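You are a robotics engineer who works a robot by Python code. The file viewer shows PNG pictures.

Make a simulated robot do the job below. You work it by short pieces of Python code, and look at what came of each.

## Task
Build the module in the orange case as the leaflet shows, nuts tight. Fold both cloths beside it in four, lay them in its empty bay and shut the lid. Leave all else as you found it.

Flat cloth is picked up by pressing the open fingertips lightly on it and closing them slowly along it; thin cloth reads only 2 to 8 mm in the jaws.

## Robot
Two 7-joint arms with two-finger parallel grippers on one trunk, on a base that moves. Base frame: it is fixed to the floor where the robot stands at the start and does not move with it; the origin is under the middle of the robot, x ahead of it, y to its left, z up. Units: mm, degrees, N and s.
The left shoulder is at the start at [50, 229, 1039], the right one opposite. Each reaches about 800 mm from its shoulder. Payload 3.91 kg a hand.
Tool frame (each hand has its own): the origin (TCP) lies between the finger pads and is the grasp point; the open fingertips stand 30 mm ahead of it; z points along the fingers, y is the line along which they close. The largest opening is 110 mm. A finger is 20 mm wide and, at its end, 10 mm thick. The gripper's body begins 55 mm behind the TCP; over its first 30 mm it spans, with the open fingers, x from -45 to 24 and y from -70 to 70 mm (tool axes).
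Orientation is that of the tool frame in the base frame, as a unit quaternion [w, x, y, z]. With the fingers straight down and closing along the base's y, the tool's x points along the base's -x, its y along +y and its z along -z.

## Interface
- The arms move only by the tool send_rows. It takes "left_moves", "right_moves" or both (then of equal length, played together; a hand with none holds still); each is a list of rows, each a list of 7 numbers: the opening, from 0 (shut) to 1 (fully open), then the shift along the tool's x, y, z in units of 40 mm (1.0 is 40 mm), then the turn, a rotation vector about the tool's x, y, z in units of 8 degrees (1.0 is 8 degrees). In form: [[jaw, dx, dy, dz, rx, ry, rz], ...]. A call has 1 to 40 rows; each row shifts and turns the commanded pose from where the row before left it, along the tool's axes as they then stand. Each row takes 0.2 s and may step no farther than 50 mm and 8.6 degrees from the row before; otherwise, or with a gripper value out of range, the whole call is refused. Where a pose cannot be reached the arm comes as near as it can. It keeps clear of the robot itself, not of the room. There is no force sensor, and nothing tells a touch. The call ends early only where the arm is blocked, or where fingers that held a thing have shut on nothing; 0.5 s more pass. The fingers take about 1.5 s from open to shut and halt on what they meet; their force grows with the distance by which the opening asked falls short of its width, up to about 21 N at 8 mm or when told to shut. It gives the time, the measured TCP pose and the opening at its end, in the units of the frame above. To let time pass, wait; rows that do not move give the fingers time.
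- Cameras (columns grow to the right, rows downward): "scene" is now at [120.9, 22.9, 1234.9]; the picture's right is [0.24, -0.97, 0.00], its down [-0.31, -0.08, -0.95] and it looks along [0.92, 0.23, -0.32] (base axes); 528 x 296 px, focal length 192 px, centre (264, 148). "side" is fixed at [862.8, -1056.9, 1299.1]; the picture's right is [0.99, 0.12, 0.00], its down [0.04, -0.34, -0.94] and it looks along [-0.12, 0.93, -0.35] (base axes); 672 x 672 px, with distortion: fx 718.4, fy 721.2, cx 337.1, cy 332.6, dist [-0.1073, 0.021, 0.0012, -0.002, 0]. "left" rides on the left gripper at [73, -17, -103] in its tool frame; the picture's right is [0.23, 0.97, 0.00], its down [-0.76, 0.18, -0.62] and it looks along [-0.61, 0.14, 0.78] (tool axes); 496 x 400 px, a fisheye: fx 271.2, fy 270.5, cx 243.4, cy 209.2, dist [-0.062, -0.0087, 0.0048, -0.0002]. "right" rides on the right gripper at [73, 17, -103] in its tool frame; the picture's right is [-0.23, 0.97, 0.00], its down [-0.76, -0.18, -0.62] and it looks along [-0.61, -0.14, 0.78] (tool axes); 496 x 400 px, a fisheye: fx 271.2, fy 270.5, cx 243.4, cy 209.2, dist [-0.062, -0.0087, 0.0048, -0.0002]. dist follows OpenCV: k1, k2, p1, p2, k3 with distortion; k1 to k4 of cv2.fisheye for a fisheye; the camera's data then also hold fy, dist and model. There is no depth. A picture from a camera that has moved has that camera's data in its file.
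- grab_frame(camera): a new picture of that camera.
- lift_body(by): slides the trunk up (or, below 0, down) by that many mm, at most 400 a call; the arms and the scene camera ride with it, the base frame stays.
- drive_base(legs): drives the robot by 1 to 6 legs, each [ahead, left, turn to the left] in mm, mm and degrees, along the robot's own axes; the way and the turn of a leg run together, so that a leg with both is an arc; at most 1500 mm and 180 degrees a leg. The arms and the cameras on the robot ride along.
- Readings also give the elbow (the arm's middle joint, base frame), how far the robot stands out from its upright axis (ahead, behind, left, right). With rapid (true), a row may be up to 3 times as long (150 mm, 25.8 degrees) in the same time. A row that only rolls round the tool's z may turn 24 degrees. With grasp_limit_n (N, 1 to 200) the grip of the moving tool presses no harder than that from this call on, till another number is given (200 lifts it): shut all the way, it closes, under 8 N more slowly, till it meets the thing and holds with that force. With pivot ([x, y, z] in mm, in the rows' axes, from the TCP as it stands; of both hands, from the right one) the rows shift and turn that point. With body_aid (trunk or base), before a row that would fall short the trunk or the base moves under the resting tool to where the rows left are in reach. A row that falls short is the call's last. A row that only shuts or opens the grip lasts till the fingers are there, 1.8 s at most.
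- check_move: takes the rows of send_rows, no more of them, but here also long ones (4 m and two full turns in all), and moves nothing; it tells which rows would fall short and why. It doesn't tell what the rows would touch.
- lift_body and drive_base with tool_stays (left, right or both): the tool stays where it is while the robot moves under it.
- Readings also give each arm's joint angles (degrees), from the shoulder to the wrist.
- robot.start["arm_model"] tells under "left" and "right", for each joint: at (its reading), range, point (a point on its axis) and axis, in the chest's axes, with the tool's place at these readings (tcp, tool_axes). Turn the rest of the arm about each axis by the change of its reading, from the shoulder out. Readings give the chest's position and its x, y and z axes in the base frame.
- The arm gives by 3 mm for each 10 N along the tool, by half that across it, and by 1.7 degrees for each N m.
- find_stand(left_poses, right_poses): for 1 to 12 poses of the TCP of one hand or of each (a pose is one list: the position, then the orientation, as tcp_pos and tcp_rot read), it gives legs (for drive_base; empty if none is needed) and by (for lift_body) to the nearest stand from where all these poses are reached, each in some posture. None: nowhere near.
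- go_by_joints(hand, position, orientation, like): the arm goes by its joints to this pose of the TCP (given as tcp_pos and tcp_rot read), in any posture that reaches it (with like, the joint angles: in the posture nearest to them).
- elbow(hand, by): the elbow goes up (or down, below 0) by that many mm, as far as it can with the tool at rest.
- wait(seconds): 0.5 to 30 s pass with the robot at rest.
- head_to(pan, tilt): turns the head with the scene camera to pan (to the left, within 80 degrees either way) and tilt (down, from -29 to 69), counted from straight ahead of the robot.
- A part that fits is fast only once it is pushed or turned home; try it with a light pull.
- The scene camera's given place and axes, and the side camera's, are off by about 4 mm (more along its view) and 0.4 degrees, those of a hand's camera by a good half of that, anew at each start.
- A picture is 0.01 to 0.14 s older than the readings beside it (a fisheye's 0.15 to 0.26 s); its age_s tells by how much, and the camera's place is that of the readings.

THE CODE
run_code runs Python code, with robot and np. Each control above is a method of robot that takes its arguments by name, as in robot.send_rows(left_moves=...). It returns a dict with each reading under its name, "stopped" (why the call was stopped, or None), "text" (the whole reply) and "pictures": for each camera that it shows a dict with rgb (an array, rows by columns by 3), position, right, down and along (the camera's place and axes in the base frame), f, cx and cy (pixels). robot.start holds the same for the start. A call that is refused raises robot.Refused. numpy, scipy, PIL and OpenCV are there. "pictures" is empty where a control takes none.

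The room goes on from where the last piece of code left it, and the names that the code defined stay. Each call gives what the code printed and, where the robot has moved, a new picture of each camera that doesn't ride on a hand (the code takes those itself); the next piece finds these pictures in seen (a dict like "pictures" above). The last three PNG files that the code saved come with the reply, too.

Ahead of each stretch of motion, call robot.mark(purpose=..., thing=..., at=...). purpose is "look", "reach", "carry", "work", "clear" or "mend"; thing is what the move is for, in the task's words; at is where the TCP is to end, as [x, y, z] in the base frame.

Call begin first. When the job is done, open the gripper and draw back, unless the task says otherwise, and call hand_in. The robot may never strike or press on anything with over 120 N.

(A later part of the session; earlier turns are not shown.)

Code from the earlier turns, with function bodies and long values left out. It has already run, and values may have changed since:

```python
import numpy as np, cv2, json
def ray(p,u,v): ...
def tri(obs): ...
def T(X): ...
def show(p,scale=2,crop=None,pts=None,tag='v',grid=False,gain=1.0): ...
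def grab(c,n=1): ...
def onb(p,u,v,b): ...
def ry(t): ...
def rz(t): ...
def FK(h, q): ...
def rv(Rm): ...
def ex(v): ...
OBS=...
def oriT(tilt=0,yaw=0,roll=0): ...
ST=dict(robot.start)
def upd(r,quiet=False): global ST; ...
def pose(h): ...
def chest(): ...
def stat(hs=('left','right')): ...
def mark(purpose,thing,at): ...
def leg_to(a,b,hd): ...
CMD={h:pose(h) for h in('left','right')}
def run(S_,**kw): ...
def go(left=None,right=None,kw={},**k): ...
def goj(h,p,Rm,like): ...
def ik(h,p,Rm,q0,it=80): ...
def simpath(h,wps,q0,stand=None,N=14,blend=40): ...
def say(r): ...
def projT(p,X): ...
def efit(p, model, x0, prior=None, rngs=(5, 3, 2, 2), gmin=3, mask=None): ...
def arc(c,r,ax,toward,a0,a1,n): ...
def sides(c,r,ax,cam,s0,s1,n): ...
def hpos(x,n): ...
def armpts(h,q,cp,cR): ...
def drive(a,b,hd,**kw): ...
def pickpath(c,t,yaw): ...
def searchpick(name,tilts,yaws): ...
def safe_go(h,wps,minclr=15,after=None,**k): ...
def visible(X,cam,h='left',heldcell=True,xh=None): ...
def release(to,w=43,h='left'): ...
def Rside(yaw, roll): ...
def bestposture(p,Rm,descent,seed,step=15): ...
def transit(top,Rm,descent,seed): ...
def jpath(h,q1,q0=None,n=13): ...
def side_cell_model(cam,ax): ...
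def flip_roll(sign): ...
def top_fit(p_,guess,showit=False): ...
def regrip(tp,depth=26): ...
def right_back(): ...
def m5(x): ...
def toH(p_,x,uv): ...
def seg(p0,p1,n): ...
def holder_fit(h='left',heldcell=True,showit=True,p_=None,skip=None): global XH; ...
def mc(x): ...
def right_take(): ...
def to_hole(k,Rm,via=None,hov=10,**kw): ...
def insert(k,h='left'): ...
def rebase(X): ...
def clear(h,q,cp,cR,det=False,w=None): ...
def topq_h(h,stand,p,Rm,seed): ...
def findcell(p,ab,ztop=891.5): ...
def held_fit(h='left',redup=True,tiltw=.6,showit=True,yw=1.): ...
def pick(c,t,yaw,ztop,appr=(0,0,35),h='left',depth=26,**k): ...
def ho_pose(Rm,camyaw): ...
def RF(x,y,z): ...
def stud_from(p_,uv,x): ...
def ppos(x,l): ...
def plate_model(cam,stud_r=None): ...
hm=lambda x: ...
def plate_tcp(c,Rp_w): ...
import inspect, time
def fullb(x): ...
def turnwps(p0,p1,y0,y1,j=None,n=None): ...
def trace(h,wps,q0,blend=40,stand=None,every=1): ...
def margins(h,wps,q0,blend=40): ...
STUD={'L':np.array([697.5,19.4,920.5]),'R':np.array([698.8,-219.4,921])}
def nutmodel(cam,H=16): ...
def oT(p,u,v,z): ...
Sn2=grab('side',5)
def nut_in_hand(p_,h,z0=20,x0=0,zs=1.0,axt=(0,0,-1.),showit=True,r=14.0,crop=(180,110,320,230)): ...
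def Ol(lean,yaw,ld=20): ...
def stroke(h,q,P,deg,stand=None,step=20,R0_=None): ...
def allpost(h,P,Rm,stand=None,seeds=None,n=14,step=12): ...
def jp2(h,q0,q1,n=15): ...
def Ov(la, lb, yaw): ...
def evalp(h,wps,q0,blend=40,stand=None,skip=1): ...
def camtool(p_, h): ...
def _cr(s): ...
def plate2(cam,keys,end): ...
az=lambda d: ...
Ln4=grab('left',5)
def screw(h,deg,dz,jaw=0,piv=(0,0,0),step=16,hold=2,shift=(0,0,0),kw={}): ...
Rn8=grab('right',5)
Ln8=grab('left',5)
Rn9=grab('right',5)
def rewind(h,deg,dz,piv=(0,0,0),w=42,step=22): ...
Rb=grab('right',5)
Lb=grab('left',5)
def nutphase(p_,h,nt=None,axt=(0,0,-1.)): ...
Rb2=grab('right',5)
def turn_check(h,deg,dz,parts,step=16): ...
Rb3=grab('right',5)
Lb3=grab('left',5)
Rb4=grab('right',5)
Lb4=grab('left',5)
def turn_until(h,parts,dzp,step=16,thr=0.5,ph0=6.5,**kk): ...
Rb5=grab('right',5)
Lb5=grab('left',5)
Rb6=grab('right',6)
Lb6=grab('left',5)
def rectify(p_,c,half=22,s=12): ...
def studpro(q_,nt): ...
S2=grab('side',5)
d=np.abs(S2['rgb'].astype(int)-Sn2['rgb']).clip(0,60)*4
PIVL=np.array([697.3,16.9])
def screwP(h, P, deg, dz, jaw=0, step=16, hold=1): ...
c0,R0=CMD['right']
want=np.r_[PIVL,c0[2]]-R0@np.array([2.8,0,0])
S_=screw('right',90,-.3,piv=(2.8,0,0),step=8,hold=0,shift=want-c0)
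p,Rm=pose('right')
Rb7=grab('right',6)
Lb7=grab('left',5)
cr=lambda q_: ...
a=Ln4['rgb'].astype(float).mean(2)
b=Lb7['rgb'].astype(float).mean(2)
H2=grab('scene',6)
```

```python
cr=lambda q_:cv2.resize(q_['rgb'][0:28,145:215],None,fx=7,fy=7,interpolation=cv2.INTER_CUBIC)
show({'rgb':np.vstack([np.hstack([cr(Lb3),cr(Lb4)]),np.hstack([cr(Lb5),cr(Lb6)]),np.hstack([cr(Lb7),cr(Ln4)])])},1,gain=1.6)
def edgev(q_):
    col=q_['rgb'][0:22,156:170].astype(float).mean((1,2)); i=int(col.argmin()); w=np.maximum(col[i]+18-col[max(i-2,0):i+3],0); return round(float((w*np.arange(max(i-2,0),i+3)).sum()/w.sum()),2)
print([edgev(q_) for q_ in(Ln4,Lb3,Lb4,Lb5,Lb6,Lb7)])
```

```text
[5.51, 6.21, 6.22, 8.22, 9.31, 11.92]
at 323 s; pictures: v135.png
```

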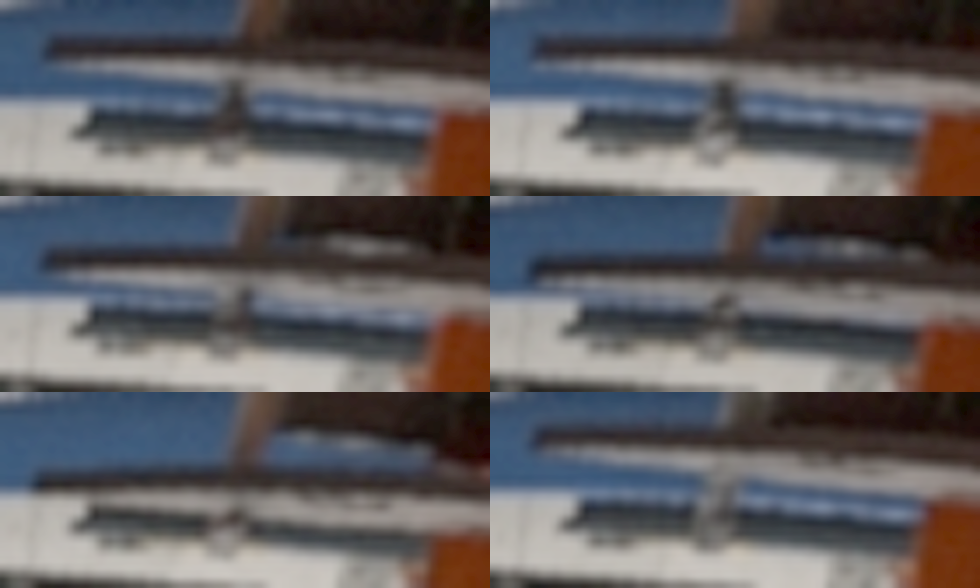

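```python
mark('mend','nut',CMD['right'][0])
r=run(screw('right',-207,.7,piv=(2.8,0,0),step=14,hold=1))
stat(['right'])
Lb8=grab('left',5); Rb8=grab('right',5); print(edgev(Lb8),studpro(Rb8,[3.8,0,15.5]),nutphase(Rb8,'right',nt=np.array([3.8,0,15.5])))
cr=lambda q_:cv2.resize(q_['rgb'][0:75,140:400],None,fx=4,fy=4,interpolation=cv2.INTER_CUBIC)
show({'rgb':np.vstack([cr(Lb4),cr(Lb8)])},1,gain=1.8)
```

```text
right off by [-1.37  1.31  0.23] 0.4 deg
t 326.1 chest [ 317.81 -426.27 1203.9 ] hd 82.9 out [550.0, 300.0, 370.0, 520.0]
right [698.56  17.25 930.9 ] w 25.2 z [  -1.   -0. -100.] x [-94.  34.   1.] q [-66. 134.  38.  91. -70.  56. -45.] elb [ 790. -220. 1280.] clr 7 ('plate', 'finger')
7.01 (array([5.05, 0.02, 0.03, 3.09]), 0.08, array([693.5 ,  19.64, 916.4 ])) {'c': array([ 3.76, -0.01]), 'phase': 23.8, 'amp': 0.24}
at 326 s; pictures: scene, side, v136.png
```

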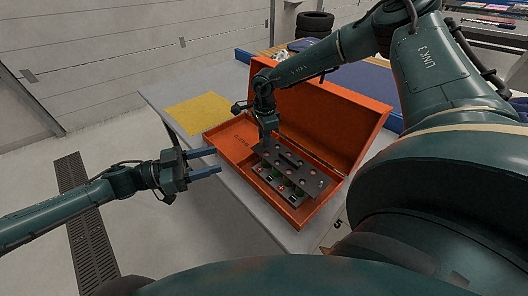

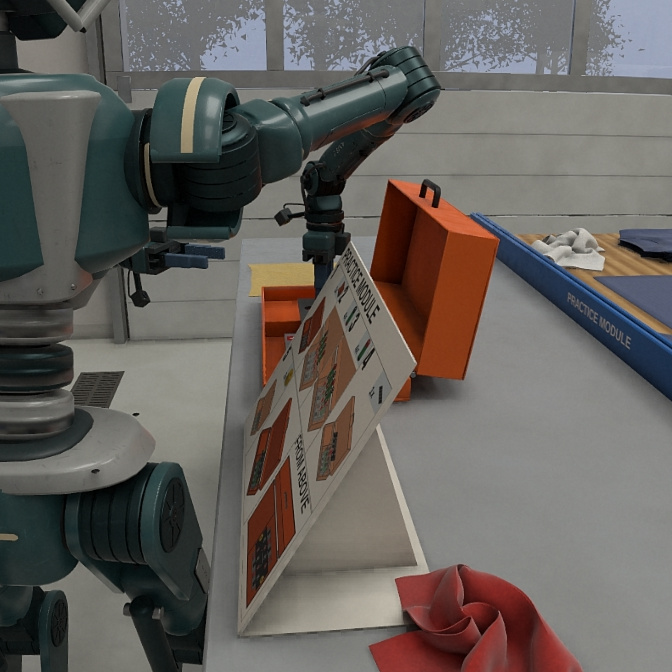

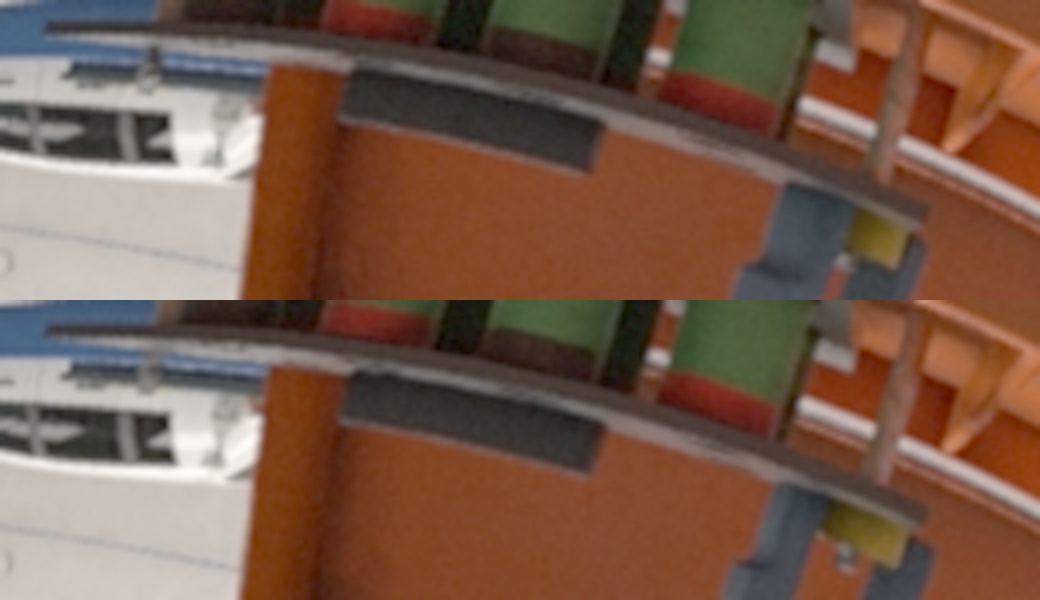

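```python
HG=np.array([823.,10.5,866])
def lidax(phi):
    f=np.radians(phi); return np.array([-np.cos(f),0,np.sin(f)]),np.array([np.sin(f),0,np.cos(f)])
def setlid(phi):
    eu,ed=lidax(phi); Rm=np.array([ed,[0,1,0],eu]).T
    OBS['lid']=(HG+eu*113+ed*38,Rm,np.array([39.,257,113])); OBS['handle']=(HG+eu*244+ed*27,Rm,np.array([8.,58,20]))
def hbar(phi,b=10): 
    eu,ed=lidax(phi); p=HG+eu*257+ed*27; p[1]=b; return p
def SD(stand): return np.array([stand[0],stand[1],stand[3]],float),rz(np.radians(stand[2]))
def selfclr(h,q):
    X,r=armpts(h,q,np.zeros(3),np.eye(3)); X=X[3:]; r=r[3:]
    d=np.abs(X-[0,0,-110])-[95,105,210]; return float((np.linalg.norm(np.maximum(d,0),axis=1)+np.minimum(d.max(1),0)-35-r).min())
def armarm(qL,qR):
    A,ra=armpts('left',qL,np.zeros(3),np.eye(3)); Bq,rb=armpts('right',qR,np.zeros(3),np.eye(3))
    return float((np.linalg.norm(A[:,None]-Bq[None],axis=2)-ra[:,None]-rb[None]).min())
def Rhandle(tilt,side):  # closing axis in the a-z plane, camera to the left; body leans toward the robot by tilt and to the left by side
    return ry(np.radians(-tilt))@ex(np.radians([-side,0,0]))@oriT(0,90,180)
print(Rhandle(25,20).round(2), oriT(-30,0,0).round(2))
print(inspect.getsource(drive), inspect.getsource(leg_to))
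N2=np.array([873.,-98,825.5])
def nutpose(lam,psi=0,c=N2,g=22):  # body displaced toward heading psi, camera on top
    Rm=oriT(-lam,psi,0); return np.array(c,float)-Rm[:,2]*g,Rm
for stand in ((350,-50,20,1204),(350,0,20,1204),(335,-50,30,1204),(335,0,30,1204),(350,-50,20,1240)):
    print('stand',stand); cp,cR=SD(stand)
    setlid(42); P,Rm=nutpose(30)
    L=[(round(clear('right',q,cp,cR,w=56)),q.round(),(FK('right',q)[2][3]@cR.T+cp).round()) for q in allpost('right',P,Rm,stand,step=15)]
    L=[x for x in L if x[0]>5]; print(' R',len(L)); 
    for x in L[::max(1,len(L)//4)]: print('   ',x)
    hd=OBS.pop('handle')
    for phi,tl,sd in((100.5,25,20),(42,40,25)):
        setlid(phi); OBS.pop('handle'); Rm=Rhandle(tl,sd); P=hbar(phi,25)-Rm[:,2]*16
        L=[(round(clear('left',q,cp,cR,w=34)),round(selfclr('left',q)),q.round(),(FK('left',q)[2][3]@cR.T+cp).round()) for q in allpost('left',P,Rm,stand,step=15)]
        print(' L',phi,len(L))
        if stand==(350,-50,20,1204):
            for x in L[::max(1,len(L)//8)]: print('   ',x)
setlid(100.5)
```

```text
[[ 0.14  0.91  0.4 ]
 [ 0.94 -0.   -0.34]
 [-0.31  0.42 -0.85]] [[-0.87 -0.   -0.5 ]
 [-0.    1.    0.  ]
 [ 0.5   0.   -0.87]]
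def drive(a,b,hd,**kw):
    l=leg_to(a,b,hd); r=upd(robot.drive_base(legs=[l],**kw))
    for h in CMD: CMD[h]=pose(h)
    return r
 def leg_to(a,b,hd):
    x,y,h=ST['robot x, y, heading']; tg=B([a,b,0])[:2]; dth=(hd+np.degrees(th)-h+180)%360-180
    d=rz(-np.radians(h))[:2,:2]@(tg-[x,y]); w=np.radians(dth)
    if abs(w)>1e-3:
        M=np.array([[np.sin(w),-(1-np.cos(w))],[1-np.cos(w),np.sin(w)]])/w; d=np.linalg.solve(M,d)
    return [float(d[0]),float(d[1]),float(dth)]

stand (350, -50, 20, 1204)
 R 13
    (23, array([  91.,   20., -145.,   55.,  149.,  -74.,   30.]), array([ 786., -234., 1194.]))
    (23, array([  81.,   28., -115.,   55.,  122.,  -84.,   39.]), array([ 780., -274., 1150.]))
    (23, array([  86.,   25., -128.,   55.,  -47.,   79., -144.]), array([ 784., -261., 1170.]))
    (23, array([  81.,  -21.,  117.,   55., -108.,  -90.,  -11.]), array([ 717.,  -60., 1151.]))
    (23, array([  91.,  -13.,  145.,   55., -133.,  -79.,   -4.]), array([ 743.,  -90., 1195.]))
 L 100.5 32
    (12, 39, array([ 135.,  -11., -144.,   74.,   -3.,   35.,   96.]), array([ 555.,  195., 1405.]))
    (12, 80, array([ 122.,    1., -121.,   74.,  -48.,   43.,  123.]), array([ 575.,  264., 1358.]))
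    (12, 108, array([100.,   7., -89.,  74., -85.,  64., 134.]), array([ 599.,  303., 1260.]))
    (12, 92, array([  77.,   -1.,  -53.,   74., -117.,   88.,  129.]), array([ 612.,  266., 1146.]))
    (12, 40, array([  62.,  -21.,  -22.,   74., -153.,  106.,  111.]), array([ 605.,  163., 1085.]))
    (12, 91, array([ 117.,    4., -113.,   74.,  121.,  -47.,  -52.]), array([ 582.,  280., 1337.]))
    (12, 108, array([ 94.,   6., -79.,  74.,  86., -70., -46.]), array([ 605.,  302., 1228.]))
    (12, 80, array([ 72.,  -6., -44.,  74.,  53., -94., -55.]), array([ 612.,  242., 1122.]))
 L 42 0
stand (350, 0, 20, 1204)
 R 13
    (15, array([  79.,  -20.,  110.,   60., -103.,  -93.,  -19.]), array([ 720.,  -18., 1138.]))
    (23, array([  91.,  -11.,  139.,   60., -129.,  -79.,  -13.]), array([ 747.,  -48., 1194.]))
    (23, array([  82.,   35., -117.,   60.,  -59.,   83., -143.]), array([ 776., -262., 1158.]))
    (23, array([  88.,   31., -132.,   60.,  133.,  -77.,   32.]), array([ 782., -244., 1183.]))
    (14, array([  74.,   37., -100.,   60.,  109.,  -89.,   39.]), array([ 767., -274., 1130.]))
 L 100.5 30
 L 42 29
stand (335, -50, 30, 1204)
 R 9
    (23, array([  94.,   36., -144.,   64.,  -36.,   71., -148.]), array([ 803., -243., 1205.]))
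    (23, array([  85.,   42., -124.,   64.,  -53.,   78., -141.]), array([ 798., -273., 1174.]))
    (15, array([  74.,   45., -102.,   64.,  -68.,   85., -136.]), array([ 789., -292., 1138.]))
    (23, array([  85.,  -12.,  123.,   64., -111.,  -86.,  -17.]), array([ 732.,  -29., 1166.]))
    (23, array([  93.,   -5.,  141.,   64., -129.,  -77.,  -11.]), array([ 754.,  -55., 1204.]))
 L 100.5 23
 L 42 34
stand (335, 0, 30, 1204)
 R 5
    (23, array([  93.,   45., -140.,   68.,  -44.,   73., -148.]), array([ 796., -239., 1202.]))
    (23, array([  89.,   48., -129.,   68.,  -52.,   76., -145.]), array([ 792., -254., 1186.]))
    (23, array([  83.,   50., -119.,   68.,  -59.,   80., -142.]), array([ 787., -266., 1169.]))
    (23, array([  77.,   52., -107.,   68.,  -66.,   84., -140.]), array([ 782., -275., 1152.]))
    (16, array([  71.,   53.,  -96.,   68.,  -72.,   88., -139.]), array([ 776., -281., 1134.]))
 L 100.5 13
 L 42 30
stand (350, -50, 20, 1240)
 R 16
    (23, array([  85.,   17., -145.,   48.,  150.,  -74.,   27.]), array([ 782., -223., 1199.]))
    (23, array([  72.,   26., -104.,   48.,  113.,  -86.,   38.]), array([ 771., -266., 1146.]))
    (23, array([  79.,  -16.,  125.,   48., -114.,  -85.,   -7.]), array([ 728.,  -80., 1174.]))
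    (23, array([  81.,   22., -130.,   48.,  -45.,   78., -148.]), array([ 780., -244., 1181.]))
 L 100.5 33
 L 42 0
at 326 s; pictures: none, as the robot has not moved
```

```python
S2_=(340,-10,25,1204); cp2,cR2=SD(S2_); cp,cR=chest()
def ikT(h,P,Rm,q0,stand=None):
    c_,R_=SD(stand) if stand else chest(); return ik(h,R_.T@(np.array(P,float)-c_),R_.T@Rm,q0)
def fkT(h,q,stand=None):
    c_,R_=SD(stand) if stand else chest(); p,Rm=FK(h,q)[:2]; return p@R_.T+c_,R_@Rm
def arcstands(s0,s1,n=12):
    w=np.radians(s1[2]-s0[2]); d=np.array(s1[:2],float)-s0[:2]; out=[]
    for t in np.linspace(0,1,n):
        f=(np.exp(1j*w*t)-1)/(np.exp(1j*w)-1) if abs(w)>1e-3 else t; z=complex(*d)*f
        out.append((s0[0]+z.real,s0[1]+z.imag,s0[2]+(s1[2]-s0[2])*t,s0[3]))
    return out
def curstand():
    c_,R_=chest(); return (c_[0],c_[1],np.degrees(np.arctan2(R_[1,0],R_[0,0])),c_[2])
setlid(100.5)
RLh=Rhandle(25,20); PLh=hbar(100.5,25)-RLh[:,2]*(16+70)
qLp,e=ikT('left',PLh,RLh,[105,5,-100,90,-70,55,130],S2_); print('L',qLp.round(),e,fkT('left',qLp)[0].round())
print(' sweep',[round(clear('left',qLp,*SD(s))) for s in arcstands(curstand(),S2_)]); print(' jpath',jpath('left',qLp))
for PR,lam in(([830,-130,1170],0),([800,-150,1170],-10),([780,-180,1180],-20)):
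    RR=oriT(-lam,0,0); qRp,e=ikT('right',PR,RR,[115,25,-125,90,-60,70,-150],S2_); print('R',qRp.round(),round(e,1),fkT('right',qRp)[0].round(),'self',selfclr('right',qRp),'arms',armarm(qLp,qRp))
    print(' sweep',[round(clear('right',qRp,*SD(s))) for s in arcstands(curstand(),S2_)])
    c0,R0=CMD['right']
    for up_ in([698,17,1000],[690,-20,1080],[690,-60,1130]):
        r=simpath('right',[(c0+[0,0,40],R0),(up_,R0)],ST['right_joint angles']); print('  ',up_,say(r),jpath('right',qRp,r[0],n=9))
```

```text
L [113.  -1. -96.  68. -68.  62. 130.] 0.0002520755524566617 [ 541.   50. 1187.]
 sweep [278, 268, 250, 222, 195, 168, 144, 122, 98, 76, 61, 57]
 jpath [(999, 161), (1015, 166), (1029, 169), (1042, 174), (1054, 179), (1066, 185), (1078, 192), (1091, 202), (1105, 213), (1121, 228), (1140, 246), (1162, 261), (1186, 278)]
R [ 152.   58. -138.  109.  -61.   90. -117.] 0.0 [ 680.  -75. 1170.] self 193.25590663706066 arms 90.13535985526573
 sweep [116, 128, 140, 134, 121, 110, 99, 90, 82, 75, 70, 66]
   [698, 17, 1000] [-57. 133.  39.  94. -68.  65. -46.] e0.0 (21, 'studL', 'finger') [(1000, 57), (1065, 26), (1079, -19), (1057, -14), (1038, -10), (1045, 35), (1075, 75), (1117, 103), (1169, 116)]
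   [690, -20, 1080] [-43. 127.  39. 102. -66.  75. -43.] e0.0 (21, 'studL', 'finger') [(1079, 116), (1113, 72), (1109, 36), (1085, 36), (1069, 30), (1074, 66), (1095, 79), (1126, 105), (1169, 116)]
   [690, -60, 1130] [-32. 122.  39. 108. -64.  84. -41.] e0.0 (21, 'studL', 'finger') [(1129, 116), (1142, 101), (1128, 76), (1105, 60), (1091, 65), (1094, 67), (1109, 83), (1133, 107), (1169, 116)]
R [ 162.   66. -140.  123.  -70.   90. -110.] 0.0 [ 681. -111. 1170.] self 182.2538430980536 arms 109.88825783786963
 sweep [116, 127, 134, 139, 129, 120, 112, 104, 97, 91, 86, 82]
   [698, 17, 1000] [-57. 133.  39.  94. -68.  65. -46.] e0.0 (21, 'studL', 'finger') [(1000, 57), (1071, 35), (1093, -8), (1077, -2), (1060, 9), (1067, 54), (1094, 77), (1129, 98), (1169, 116)]
   [690, -20, 1080] [-43. 127.  39. 102. -66.  75. -43.] e0.0 (21, 'studL', 'finger') [(1079, 116), (1118, 77), (1120, 42), (1101, 51), (1087, 49), (1092, 70), (1111, 80), (1137, 100), (1169, 116)]
   [690, -60, 1130] [-32. 122.  39. 108. -64.  84. -41.] e0.0 (21, 'studL', 'finger') [(1129, 116), (1146, 105), (1137, 80), (1118, 81), (1106, 76), (1109, 71), (1123, 83), (1143, 102), (1169, 116)]
R [ 168.   79. -136.  133.  -79.  100. -107.] 0.0 [ 696. -144. 1180.] self 156.42505772726176 arms 141.06879757148945
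 sweep [100, 105, 108, 110, 114, 119, 120, 115, 111, 107, 104, 102]
   [698, 17, 1000] [-57. 133.  39.  94. -68.  65. -46.] e0.0 (21, 'studL', 'finger') [(1000, 57), (1081, 43), (1115, 13), (1109, 5), (1092, 34), (1093, 55), (1114, 69), (1145, 83), (1179, 100)]
   [690, -20, 1080] [-43. 127.  39. 102. -66.  75. -43.] e0.0 (21, 'studL', 'finger') [(1079, 116), (1127, 81), (1140, 49), (1128, 44), (1114, 73), (1113, 71), (1128, 71), (1152, 85), (1179, 100)]
   [690, -60, 1130] [-32. 122.  39. 108. -64.  84. -41.] e0.0 (21, 'studL', 'finger') [(1129, 116), (1154, 108), (1155, 83), (1141, 81), (1128, 83), (1128, 71), (1139, 73), (1157, 86), (1179, 100)]
at 326 s; pictures: none, as the robot has not moved
```

```python
setlid(100.5)
PR=[830,-140,1170]; RR=oriT(0,0,0)
qRp,e=ikT('right',PR,RR,[120,58,-100,109,-75,100,-117],S2_); print(qRp.round(),e,(FK('right',qRp)[2][3]@cR2.T+cp2).round())
print(' sweep',[round(clear('right',qRp,*SD(s))) for s in arcstands(curstand(),S2_)])
r=simpath('right',[(c0+[0,0,40],R0),([690,-60,1130],R0)],ST['right_joint angles']); print(jpath('right',qRp,r[0],n=9))
def lidpose(phi,g=16,b=25):
    t=(100.5-phi)/58.5; Rm=Rhandle(25+15*t,20+5*t); return hbar(phi,b)-Rm[:,2]*g,Rm
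q=qLp.copy(); hd=OBS.pop('handle')
for phi in [100.5,100.5,90,80,70,60,50,42]:
    setlid(phi); OBS.pop('handle'); P,Rm=lidpose(phi); q,e=ikT('left',P,Rm,q,S2_); Pt=FK('left',q)[2]
    print(phi,P.round(),q.round(),round(e,1),clear('left',q,cp2,cR2,True,34),'self',round(selfclr('left',q)),'arms',round(armarm(q,qRp)),'d',round(np.linalg.norm(Pt[4]-Pt[0])))
qL42=q; setlid(42)
P,Rm=nutpose(30)
wps=[([900,-110,1060],oriT(-15,0,0),56),(P-Rm[:,2]*70,Rm,56),(P,Rm,56)]
qN=trace('right',wps,qRp,stand=S2_); print(armarm(qL42,qN))
```

```text
[ 123.   68. -100.  109.  -71.  105. -112.] 0.0016468664505757081 [ 705. -400. 1275.]
 sweep [102, 107, 109, 110, 112, 105, 96, 87, 80, 74, 70, 66]
[(1129, 116), (1147, 107), (1145, 77), (1129, 71), (1115, 71), (1110, 68), (1119, 68), (1139, 83), (1169, 102)]
100.5 [ 890.   30. 1127.] [107.  -8. -99.  61. -71.  57. 128.] 0.0 (np.float64(11.826135431300386), 'lid', 'finger') self 70 arms 86 d 547
100.5 [ 890.   30. 1127.] [107.  -8. -99.  61. -71.  57. 128.] 0.0 (np.float64(11.826135431300386), 'lid', 'finger') self 70 arms 86 d 547
90 [ 843.   31. 1136.] [ 112.   -0. -101.   79.  -75.   51.  140.] 0.0 (np.float64(13.70802196932027), 'lid', 'finger') self 85 arms 79 d 495
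80 [ 797.   31. 1137.] [ 116.    5. -103.   94.  -81.   45.  151.] 0.0 (np.float64(15.977103759101922), 'lid', 'finger') self 93 arms 81 d 444
70 [ 752.   31. 1129.] [ 120.    9. -105.  108.  -90.   40.  164.] 0.0 (np.float64(18.660119313042983), 'lid', 'finger') self 99 arms 106 d 393
60 [ 709.   31. 1114.] [  97.   14.  -86.  119. -112.   62.  170.] 0.0 (np.float64(21.716705114113978), 'lid', 'finger') self 112 arms 129 d 343
50 [ 670.   32. 1092.] [  80.   15.  -77.  130. -125.   76.  170.] 0.0 (np.float64(23.168667769160734), 'lid', 'finger') self 73 arms 163 d 296
42 [ 641.   32. 1069.] [  71.   15.  -77.  136. -135.   81.  170.] 0.0 (np.float64(20.492551499569586), 'lid', 'finger') self 44 arms 160 d 264
[ 839. -136. 1155.] [ 121.   67. -101.  107.  -71.  104. -113.] 0.0 129 ('leaf', 4) E [ 711. -395. 1273.] d 395
[ 858. -128. 1125.] [ 116.   64. -103.  101.  -71.  101. -117.] 0.0 119 ('lid', 'finger') E [ 723. -381. 1268.] d 417
[ 877. -120. 1096.] [ 112.   60. -105.   95.  -70.   99. -121.] 0.0 109 ('lid', 'finger') E [ 737. -364. 1262.] d 443
[ 894. -113. 1064.] [ 107.   57. -106.   88.  -69.   97. -125.] 0.0 96 ('lid', 'finger') E [ 750. -345. 1253.] d 468
[ 903. -108. 1030.] [ 102.   54. -107.   82.  -68.   95. -129.] 0.0 77 ('lid', 'finger') E [ 761. -329. 1240.] d 488
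[ 908. -105.  994.] [  97.   51. -108.   76.  -66.   93. -132.] 0.0 54 ('lid', 'finger') E [ 769. -314. 1225.] d 505
[ 912. -102.  958.] [  92.   47. -109.   69.  -65.   93. -136.] 0.0 30 ('lid', 'finger') E [ 776. -297. 1207.] d 524
[915. -99. 922.] [  87.   43. -109.   61.  -63.   92. -141.] 0.0 38 ('lid', 'finger') E [ 782. -276. 1186.] d 545
[908. -98. 887.] [  83.   41. -109.   59.  -62.   90. -142.] 0.0 43 ('leaf', 4) E [ 782. -267. 1168.] d 551
[890. -98. 856.] [  80.   42. -110.   61.  -63.   86. -141.] 0.0 24 ('lid', 24) E [ 780. -271. 1155.] d 545
[884. -98. 845.] [  79.   42. -110.   62.  -63.   84. -141.] 0.0 23 ('lid', 38) E [ 779. -272. 1150.] d 543
160.08713314867222
at 326 s; pictures: none, as the robot has not moved
```

```python
def Rhandle(tilt,side): return ry(np.radians(-tilt))@ex(np.radians([-side,0,0]))@oriT(0,-90,180)
setlid(100.5)
qRp,e=ikT('right',PR,RR,[140,58,-120,109,-70,95,-117],S2_); print(qRp.round(),e,(FK('right',qRp)[2][3]@cR2.T+cp2).round())
RLh=Rhandle(25,20); PLh=hbar(100.5,25)-RLh[:,2]*(16+70)
qLp,e=ikT('left',PLh,RLh,[105,5,-100,90,-70,55,-50],S2_); print('L',qLp.round(),e)
PL0,RL0=fkT('left',qLp); PR0,RR0=fkT('right',qRp)
print(PL0,PR0)
wl=[(PL0,RL0,44)]; rl=simpath('left',wl,ST['left_joint angles']); print(say(rl),evalp('left',wl,ST['left_joint angles']))
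wr=[(c0+[0,0,45],R0,56),([690,-60,1130],rz(np.radians(40))@R0,56)]; rr=simpath('right',wr,ST['right_joint angles']); print(say(rr)); print(jpath('right',qRp,rr[0],n=9))
print('arms on joint path',[round(armarm(rl[0],rr[0]+(qRp-rr[0])*t)) for t in np.linspace(0,1,9)])
print(' sweep',[round(clear('left',rl[0],*SD(s))) for s in arcstands(curstand(),S2_)],[round(clear('right',qRp,*SD(s))) for s in arcstands(curstand(),S2_)])
q=rl[0].copy()
for phi in [100.5,90,80,70,60,50,42]:
    setlid(phi); OBS.pop('handle'); P,Rm=lidpose(phi); q,e=ikT('left',P,Rm,q,S2_); Pt=FK('left',q)[2]
    print(phi,P.round(),q.round(),round(e,1),clear('left',q,cp2,cR2,True,34),'self',round(selfclr('left',q)),'arms',round(armarm(q,qRp)),'d',round(np.linalg.norm(Pt[4]-Pt[0])))
setlid(42); r=simpath('right',wps,qRp,stand=S2_); print(say(r),(FK('right',r[0])[2][3]@cR2.T+cp2).round(),armarm(q,r[0])); setlid(100.5)
```

```text
[ 141.   65. -122.  109.  -66.   98. -115.] 1.8713886830082336e-05 [ 690. -401. 1311.]
L [113.  -1. -96.  68. -68.  62. -50.] 0.0002520755524947941
[ 540.96   50.25 1186.92] [ 688.47  -80.42 1169.9 ]
[ 97.  -3. -71.  68.  86. -78. 133.] e0.0 (164, 'table', 38) {'q': array([ 97.,  -3., -71.,  68.,  86., -78., 133.]), 'lim': 20, 'step': 8, 'clr': 167, 'n': 22, 'j2': (-3, 24)}
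[-36. 120.  44. 108. -66.  86. -80.] e0.0 (21, 'studL', 'finger')
[(1129, 116), (1145, 107), (1138, 78), (1119, 74), (1104, 58), (1103, 67), (1115, 75), (1137, 94), (1169, 115)]
arms on joint path [58, 113, 166, 192, 189, 168, 127, 88, 71]
 sweep [278, 268, 250, 222, 195, 168, 144, 122, 98, 76, 61, 57] [115, 121, 126, 128, 116, 105, 96, 87, 80, 74, 70, 66]
100.5 [ 890.   30. 1127.] [ 92.  -9. -75.  61.  83. -72. 130.] 0.0 (np.float64(11.826152262062521), 'lid', 'finger') self 75 arms 47 d 547
90 [ 843.   31. 1136.] [ 92.  -1. -75.  79.  80. -72. 141.] 0.0 (np.float64(13.70853245822218), 'lid', 'finger') self 93 arms 47 d 495
80 [ 797.   31. 1137.] [ 91.   5. -76.  94.  76. -71. 150.] 0.0 (np.float64(15.976261619935983), 'lid', 'finger') self 106 arms 64 d 444
70 [ 752.   31. 1129.] [ 90.  10. -77. 108.  71. -71. 158.] 0.0 (np.float64(18.65885947474696), 'lid', 'finger') self 116 arms 87 d 393
60 [ 709.   31. 1114.] [ 88.  13. -78. 119.  65. -71. 166.] 0.0 (np.float64(21.719223303545107), 'lid', 'finger') self 112 arms 114 d 343
50 [ 670.   32. 1092.] [ 80.  15. -77. 130.  55. -76. 170.] 0.0 (np.float64(23.18371804845529), 'lid', 'finger') self 73 arms 124 d 296
42 [ 641.   32. 1069.] [ 71.  15. -77. 136.  45. -81. 170.] 0.0 (np.float64(20.492551616450726), 'lid', 'finger') self 44 arms 114 d 264
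[  86.   39. -126.   62.  -52.   78. -145.] e0.0 (23, 'lid', 38) [ 786. -256. 1176.] 113.76125012637345
at 326 s; pictures: none, as the robot has not moved
```

```python
cl0,Rl0=CMD['left']
for cam_ in (90,-90):
    def Rhandle(tilt,side,cam_=cam_): return ry(np.radians(-tilt))@ex(np.radians([-side,0,0]))@oriT(0,cam_,180)
    RLh=Rhandle(25,20); Z=cR@cR2.T; RL0=Z@RLh; PL0=cp+Z@(PLh-cp2)
    for midz in (None,.5):
        wl=[(PL0,RL0,44)] if midz is None else [((cl0+PL0)/2+[0,30,0],ex(rv(RL0@Rl0.T)*.0)@ex(np.cross(Rl0[:,2],RL0[:,2])*.9)@Rl0,44),(PL0,RL0,44)]
        r=evalp('left',wl,ST['left_joint angles']); print(cam_,midz,r)
        if r:
            q=r['q']; out=[]
            for phi in [100.5,90,80,70,60,50,42]:
                P,Rm=lidpose(phi); q,e=ikT('left',P,Rm,q,S2_); out.append((round(selfclr('left',q)),round(armarm(q,qRp))))
            print('   ',q.round(),out)
```

```text
90 None {'q': array([ 139.,  -14., -137.,   68.,   -6.,   44.,  101.]), 'lim': 9, 'step': 8, 'clr': 175, 'n': 12, 'j2': (-14, 17)}
    [ 156.  -12. -132.  136.   -4.  -26.  105.] [(20, 86), (21, 79), (25, 81), (30, 106), (32, 129), (28, 163), (19, 160)]
90 0.5 {'q': array([ 140.,  -15., -138.,   68.,   -3.,   44.,   99.]), 'lim': 8, 'step': 9, 'clr': 172, 'n': 13, 'j2': (-15, 18)}
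    [ 156.  -12. -132.  136.   -3.  -26.  104.] [(20, 86), (20, 79), (25, 81), (30, 106), (32, 129), (28, 163), (20, 160)]
-90 None {'q': array([ 97.,  -3., -71.,  68.,  86., -78., 133.]), 'lim': 20, 'step': 8, 'clr': 167, 'n': 22, 'j2': (-3, 24)}
    [ 71.  15. -77. 136.  45. -81. 170.] [(75, 47), (93, 47), (106, 64), (116, 87), (112, 114), (73, 124), (44, 114)]
-90 0.5 None
at 326 s; pictures: none, as the robot has not moved
```

```python
def Rhandle(tilt,side): return ry(np.radians(-tilt))@ex(np.radians([-side,0,0]))@oriT(0,-90,180)
setlid(100.5)
PR=[830,-170,1170]; qRp,e=ikT('right',PR,RR,[140,58,-120,109,-70,95,-117],S2_); PR0,RR0=fkT('right',qRp); print(qRp.round(),PR0)
RLh=Rhandle(25,20); PLh=hbar(100.5,25)-RLh[:,2]*(16+70)
qLp,e=ikT('left',PLh,RLh,[105,5,-100,90,-70,55,-50],S2_); PL0,RL0=fkT('left',qLp)
q=qLp.copy(); out=[]
for phi in [100.5,90,80,70,60,50,42]:
    P,Rm=lidpose(phi); q,e=ikT('left',P,Rm,q,S2_); out.append((round(selfclr('left',q)),round(armarm(q,qRp))))
print(q.round(),out)
c0,R0=CMD['right']
mark('clear','nut',[690,-70,1130])
run({'right':[(c0,R0,48)]*2})
wr=[(c0+[0,0,45],R0,56),([690,-70,1130],rz(np.radians(40))@R0,56)]
if safe_go('right',wr,minclr=5,blend=25):
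    jp=jpath('right',qRp,n=11); print(jp)
    if min(c for z,c in jp)>45:
        mark('reach','second nut',PR0); r=goj('right',PR0,RR0,qRp); print(r.get('stopped'))
        print(jpath('left',qLp,n=7),[round(armarm(np.array(ST['left_joint angles'])*(1-t)+qLp*t,ST['right_joint angles'])) for t in np.linspace(0,1,6)])
        mark('reach','lid handle',PL0); r=goj('left',PL0,RL0,qLp); print(r.get('stopped'))
        stat()
        print(' sweep',[[round(clear(h,ST[h+'_joint angles'],*SD(s))) for s in arcstands(curstand(),S2_)] for h in('left','right')], leg_to(*S2_[:3]))
```

```text
[ 143.   70. -122.  110.  -68.  101. -118.] [ 713.88  -96.38 1169.9 ]
[ 115.   13. -108.  136. -134.   49.   24.] [(70, 75), (85, 76), (93, 88), (99, 116), (103, 138), (79, 124), (53, 114)]
sim [-34. 119.  43. 111. -66.  87. -79.] e0.0 (25, 'plate', 'finger')
t 328.9 chest [ 318.42 -426.31 1203.7 ] hd 82.9 out [540.0, 300.0, 370.0, 570.0]
right [ 690.11  -69.21 1129.8 ] w 56.2 z [   0.   -0. -100.] x [-94. -34.   0.] q [-34. 119.  42. 110. -66.  87. -80.] elb [ 827. -337. 1330.] clr 116 ('leaf', 0)
[(1129, 116), (1144, 115), (1144, 86), (1134, 72), (1121, 71), (1110, 65), (1107, 68), (1112, 71), (1125, 81), (1144, 94), (1169, 109)]
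None
[(998, 160), (1028, 172), (1053, 180), (1077, 187), (1105, 208), (1140, 244), (1187, 278)] [286, 235, 183, 147, 137, 100]
None
t 337.5 chest [ 318.44 -426.21 1203.4 ] hd 82.9 out [550.0, 300.0, 300.0, 580.0]
left [ 541.27   50.72 1187.3 ] w 56.2 z [ 50.  16. -85.] x [ 72. -63.  31.] q [113.  -2. -96.  68. -68.  62. -50.] elb [ 161.  -69. 1324.] clr 278 ('plate', 'finger')
right [ 714.22  -95.87 1170.2 ] w 56.2 z [   0.    0. -100.] x [-54. -84.   0.] q [ 138.   71. -116.  110.  -70.  103. -117.] elb [ 848. -354. 1285.] clr 105 ('leaf', 2)
 sweep [[278, 267, 249, 221, 194, 168, 144, 121, 97, 76, 61, 56], [105, 110, 112, 103, 95, 88, 82, 77, 73, 70, 68, 66]] [367.01742906317753, 238.4352631547418, -57.87529132764766]
at 338 s; pictures: scene, side
```

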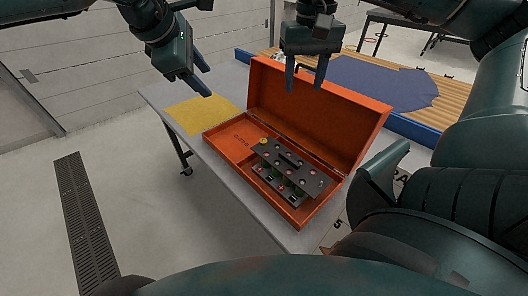

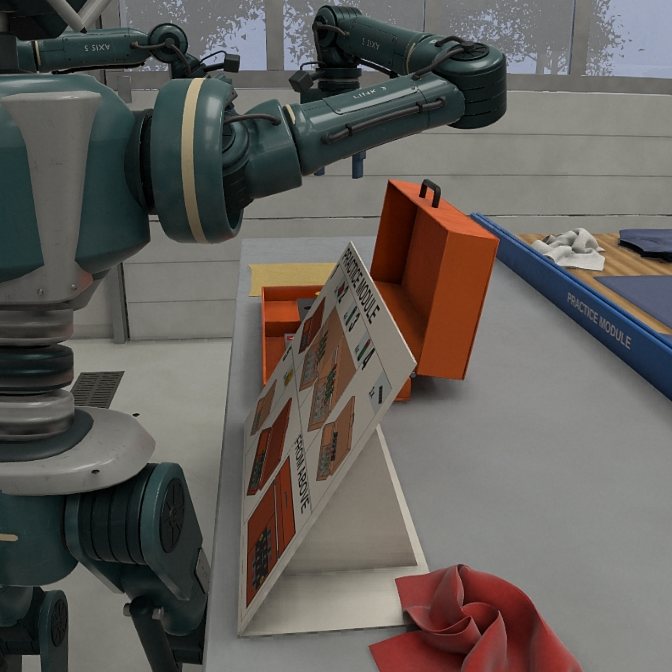

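```python
mark('reach','lid handle',PLh)
r=drive(*S2_[:3]); print(r.get('stopped')); 
r=upd(robot.head_to(pan=-30,tilt=48)); stat()
Lh=grab('left',5); Rh=grab('right',5); Hh=grab('scene',5)
bar=np.array([hbar(100.5,b) for b in(-45,10,68)])
show(Lh,2,pts=projT(Lh,bar)); show(Rh,2,pts=projT(Rh,np.vstack([bar,STUD['R']]))); show(Hh,2,pts=projT(Hh,np.vstack([bar,STUD['R'],[722,-287,1085]])))
```

```text
None
t 341.9 chest [ 346.87    5.22 1203.5 ] hd 24.9 out [550.0, 300.0, 300.0, 580.0]
left [ 869.05   68.56 1187.1 ] w 56.2 z [ 40. -35. -85.] x [-15. -94.  31.] q [113.  -2. -96.  68. -68.  62. -50.] elb [ 566.  328. 1324.] clr 51 ('handle', 'finger')
right [ 836.58 -155.59 1170.  ] w 56.2 z [   0.    0. -100.] x [-100.    1.    0.] q [ 138.   71. -116.  110.  -70.  103. -117.] elb [ 688. -405. 1285.] clr 64 ('lid', 'finger')
at 342 s; pictures: scene, side, v137.png, v138.png, v139.png
```

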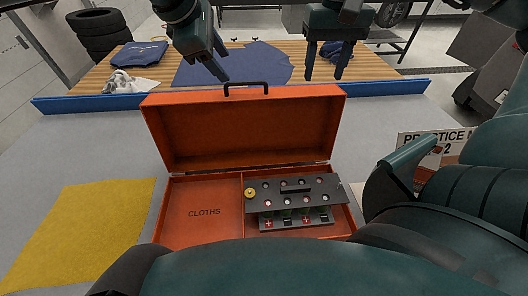

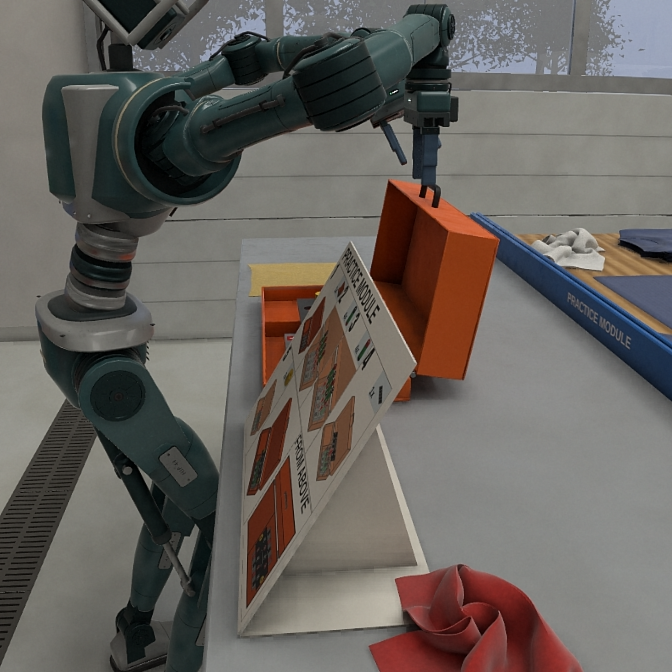

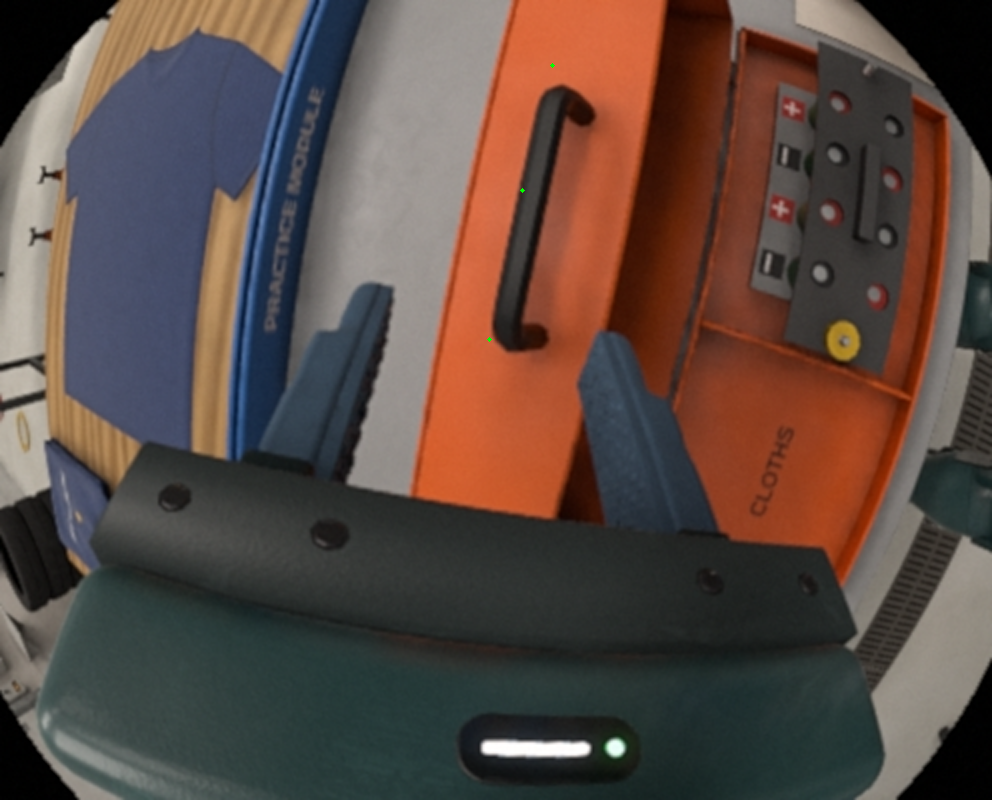

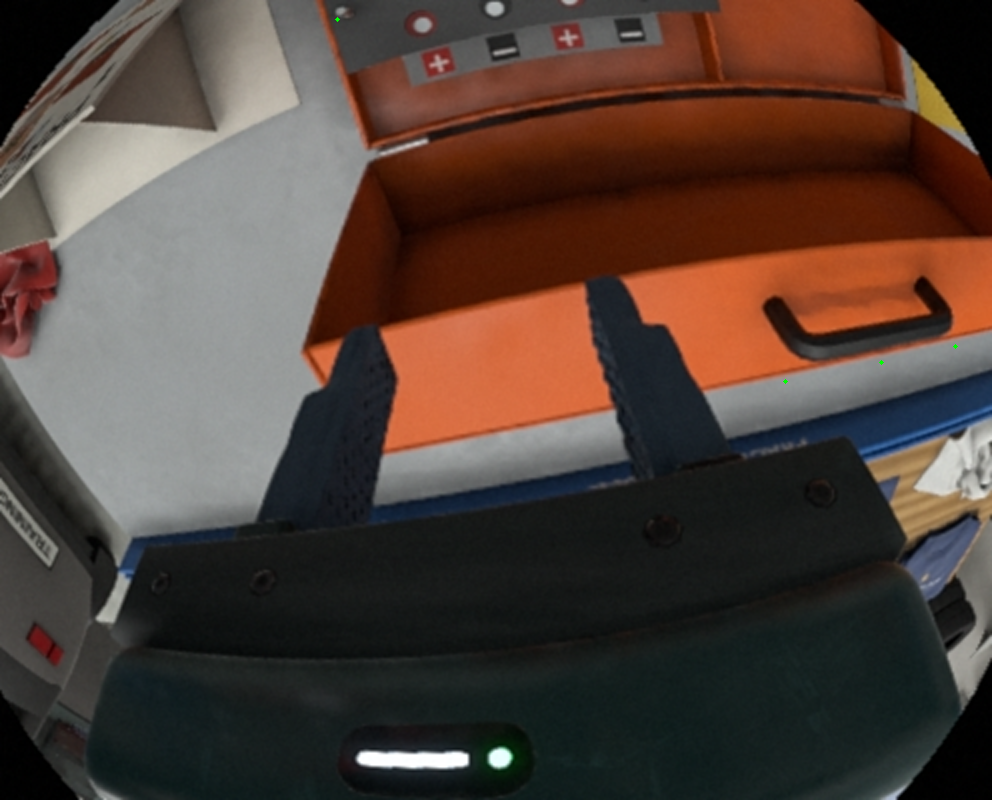

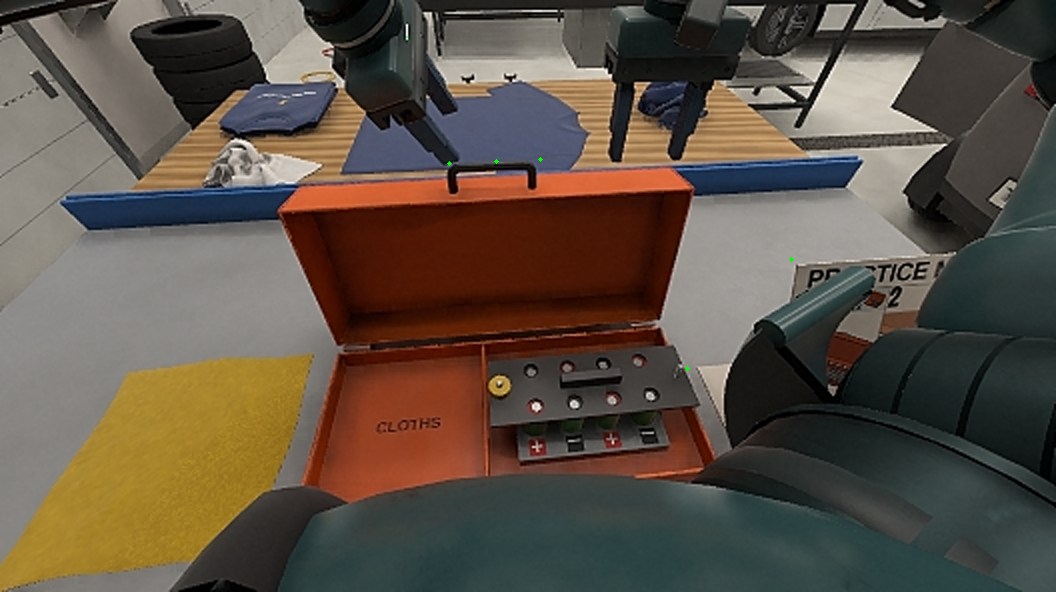

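```python
for a,b in(((280,50),(404,172.5)),((255,167.5),(470,161)),((293.5,57.5),(387.5,152.5)),((269,167.5),(462,142.5))):
    X,e=tri([(Lh,*a),(Rh,*b)]); print(T(X),e)
def fithandle(p_,x0):
    cam=T(p_['position'])
    def m(x):
        ax=np.array([x[3]/100,1,0]); return sides(np.array([x[0],10,x[1]]),x[2],ax,cam,-30,32,10)
    return m
mL=fithandle(Lh,None); mR=fithandle(Rh,None)
xL,e,tg=efit(Lh,mL,[891,1113,5,0],prior=lambda x:np.r_[(x[1]-1113)*.5],rngs=(6,4,2)); print('L',xL,e)
Sh=grab('side',5)
show(Sh,8,(375,340,475,410),grid=10,pts=projT(Sh,[[823,-247,866],[899,-247,857]]))
show(Lh,4,(230,20,330,190),pts=projT(Lh,mL(xL)[0]))
print('hinge on z=866: L',oT(Lh,366.5,35,866),oT(Lh,337.5,197.5,866),'R',oT(Rh,186,76.5,866),oT(Rh,452,51.5,866),'H',oT(Hh,170,174,866),oT(Hh,330,163,866))
print('nut L top',oT(Lh,422,170.5,915))
p,Rm=pose('right'); F=p+np.array([[sx*10,s*33,30] for sx in(-1,1) for s in(1,-1)])@Rm.T
show(Sh,8,(380,130,460,215),grid=10,pts=projT(Sh,np.vstack([F,[xL[0],-38,xL[1]],[xL[0],58,xL[1]]])))
```

```text
[ 889.32  -30.29 1106.26] [2.8, 2.8]
[ 891.96   67.04 1099.32] [0.7, 0.7]
[ 884.15  -34.17 1078.96] [2.8, 2.8]
[ 883.13   67.49 1080.11] [3.1, 3.1]
L [ 892.4  1113.      5.49   -1.44] 0.07
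hinge on z=866: L [ 821.28 -181.97  866.  ] [813.26 111.12 866.  ] R [ 808.89 -237.8   866.  ] [803.92 252.56 866.  ] H [810.75 264.93 866.  ] [ 807.61 -233.62  866.  ]
nut L top [699.84  23.76 915.  ]
at 342 s; pictures: v140.png, v141.png, v142.png
```

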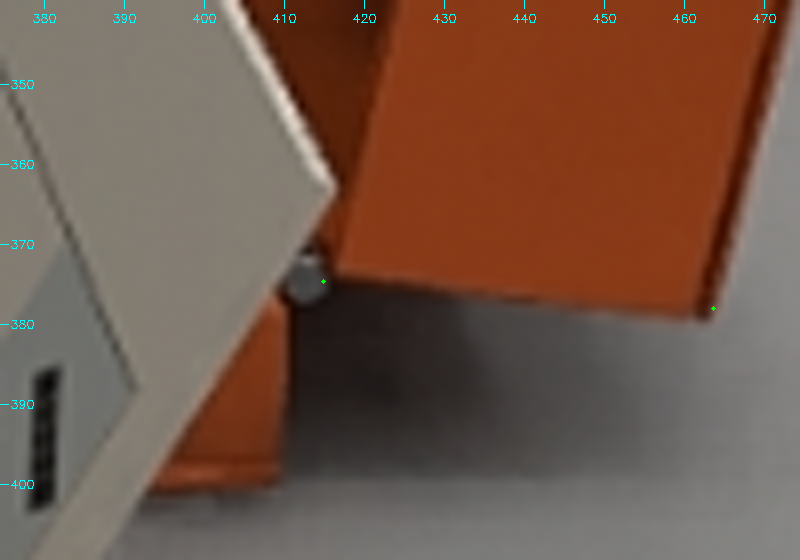

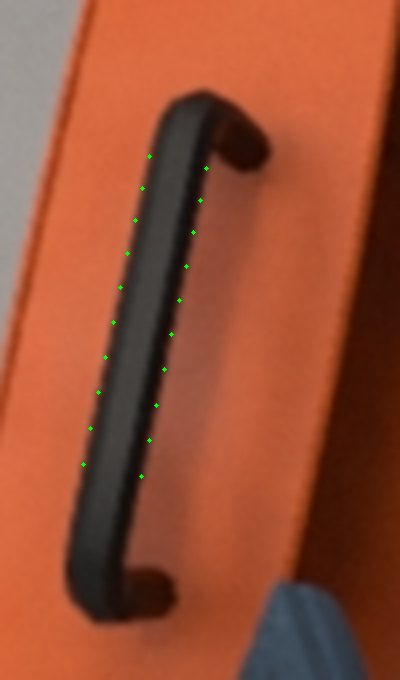

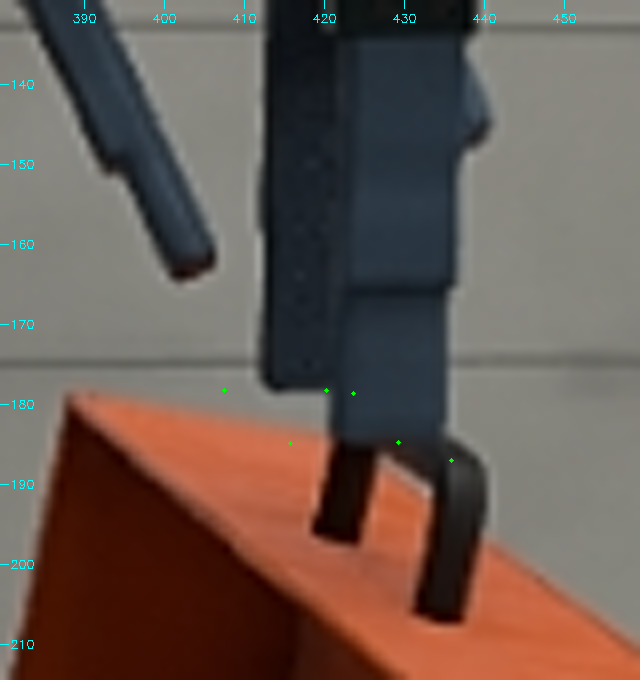

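```python
p,Rm=pose('left'); w=ST['left_width']
F=p+np.array([[0,s*(w/2+5),30] for s in(1,-1)])@Rm.T; print(F,projT(Sh,F))
uvF=projT(Sh,F); i=int(np.argmax(uvF[:,1])); dS=np.array([403.3,162.7])-uvF[i]; print('side offset (left)',dS)
X,e=tri([(Lh,280,50),(Sh,436.3-dS[0],189-dS[1])]); print(T(X),e)
print('hinge',T(onb(Sh,412.8-dS[0],374.7-dS[1],-240)) if False else None)
def oB(p_,u,v,b):
    o,d=ray(p_,u,v); o=T(o); d=T(d); return o+d*(b-o[1])/d[1]
print('hinge L frame',oB(Sh,412.8-dS[0],374.7-dS[1],-238),'corner',oB(Sh,463-dS[0],379.3-dS[1],-238),'bar',oB(Sh,436.3-dS[0],189-dS[1],-33))
print('hinge R frame',oB(Sh,412.8-5.2,374.7,-241),'corner',oB(Sh,463-5.2,379.3,-241))
```

```text
[[ 850.98   58.29 1147.56]
 [ 910.93   58.09 1175.63]] [[401.59 159.39]
 [435.15 143.29]]
side offset (left) [1.71 3.31]
[ 891.    -29.56 1113.57] [1.1, 1.1]
hinge None
hinge L frame [ 818.76 -238.    867.64] corner [ 897.64 -238.    856.51] bar [ 891.26  -33.   1114.44]
hinge R frame [ 812.95 -241.    863.75] corner [ 891.59 -241.    852.58]
at 342 s; pictures: none, as the robot has not moved
```

```python
HGL=np.array([818.5,10.5,867.5]); HG=np.array([814.,10.5,865]); setlid(100.5)
def lidpose(phi,b=20,tl=(20,40),sd=(20,25)):
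    t=(100.5-phi)/58.5; Rm=Rhandle(tl[0]+(tl[1]-tl[0])*t,sd[0]+(sd[1]-sd[0])*t); eu,ed=lidax(phi); p=HGL+eu*255.7+ed*27; p[1]=b
    return p-Rm[:,2]*(18-4*min(t*2,1)),Rm
P,Rm=lidpose(100.5); print(P)
mark('reach','lid handle',P)
wl=[(P-Rm[:,2]*35,Rm,30),(P,Rm,28)]
print(say(simpath('left',wl,ST['left_joint angles'])))
go(left=wl,v=20,blend=15,hold=1)
run({'left':[(P,Rm,0)]*2}); print(ST['left_width'],pose('left')[0]-P)
La=grab('left',3); show(La,3,(150,60,350,260))
if 6<ST['left_width']<14:
    mark('work','lid',lidpose(42)[0])
    r=run({'left':[lidpose(f)+(0,) for f in (99,96,92,88,85.5)]}); print(r.get('stopped'),ST['left_width'],pose('left')[0]-CMD['left'][0])
    Lb=grab('left',3); show(Lb,3,(150,60,350,260))
```

```text
[ 885.86   26.16 1129.89]
[107. -12. -98.  57. -67.  62. -52.] e0.0 (11, 'lid', 'finger')
11.9 [ 0.73 -0.21 -0.09]
left off by [ 1.93 -0.3   1.82] 0.8 deg
None 11.9 [ 1.93 -0.3   1.82]
at 346 s; pictures: scene, side, v143.png, v144.png
```

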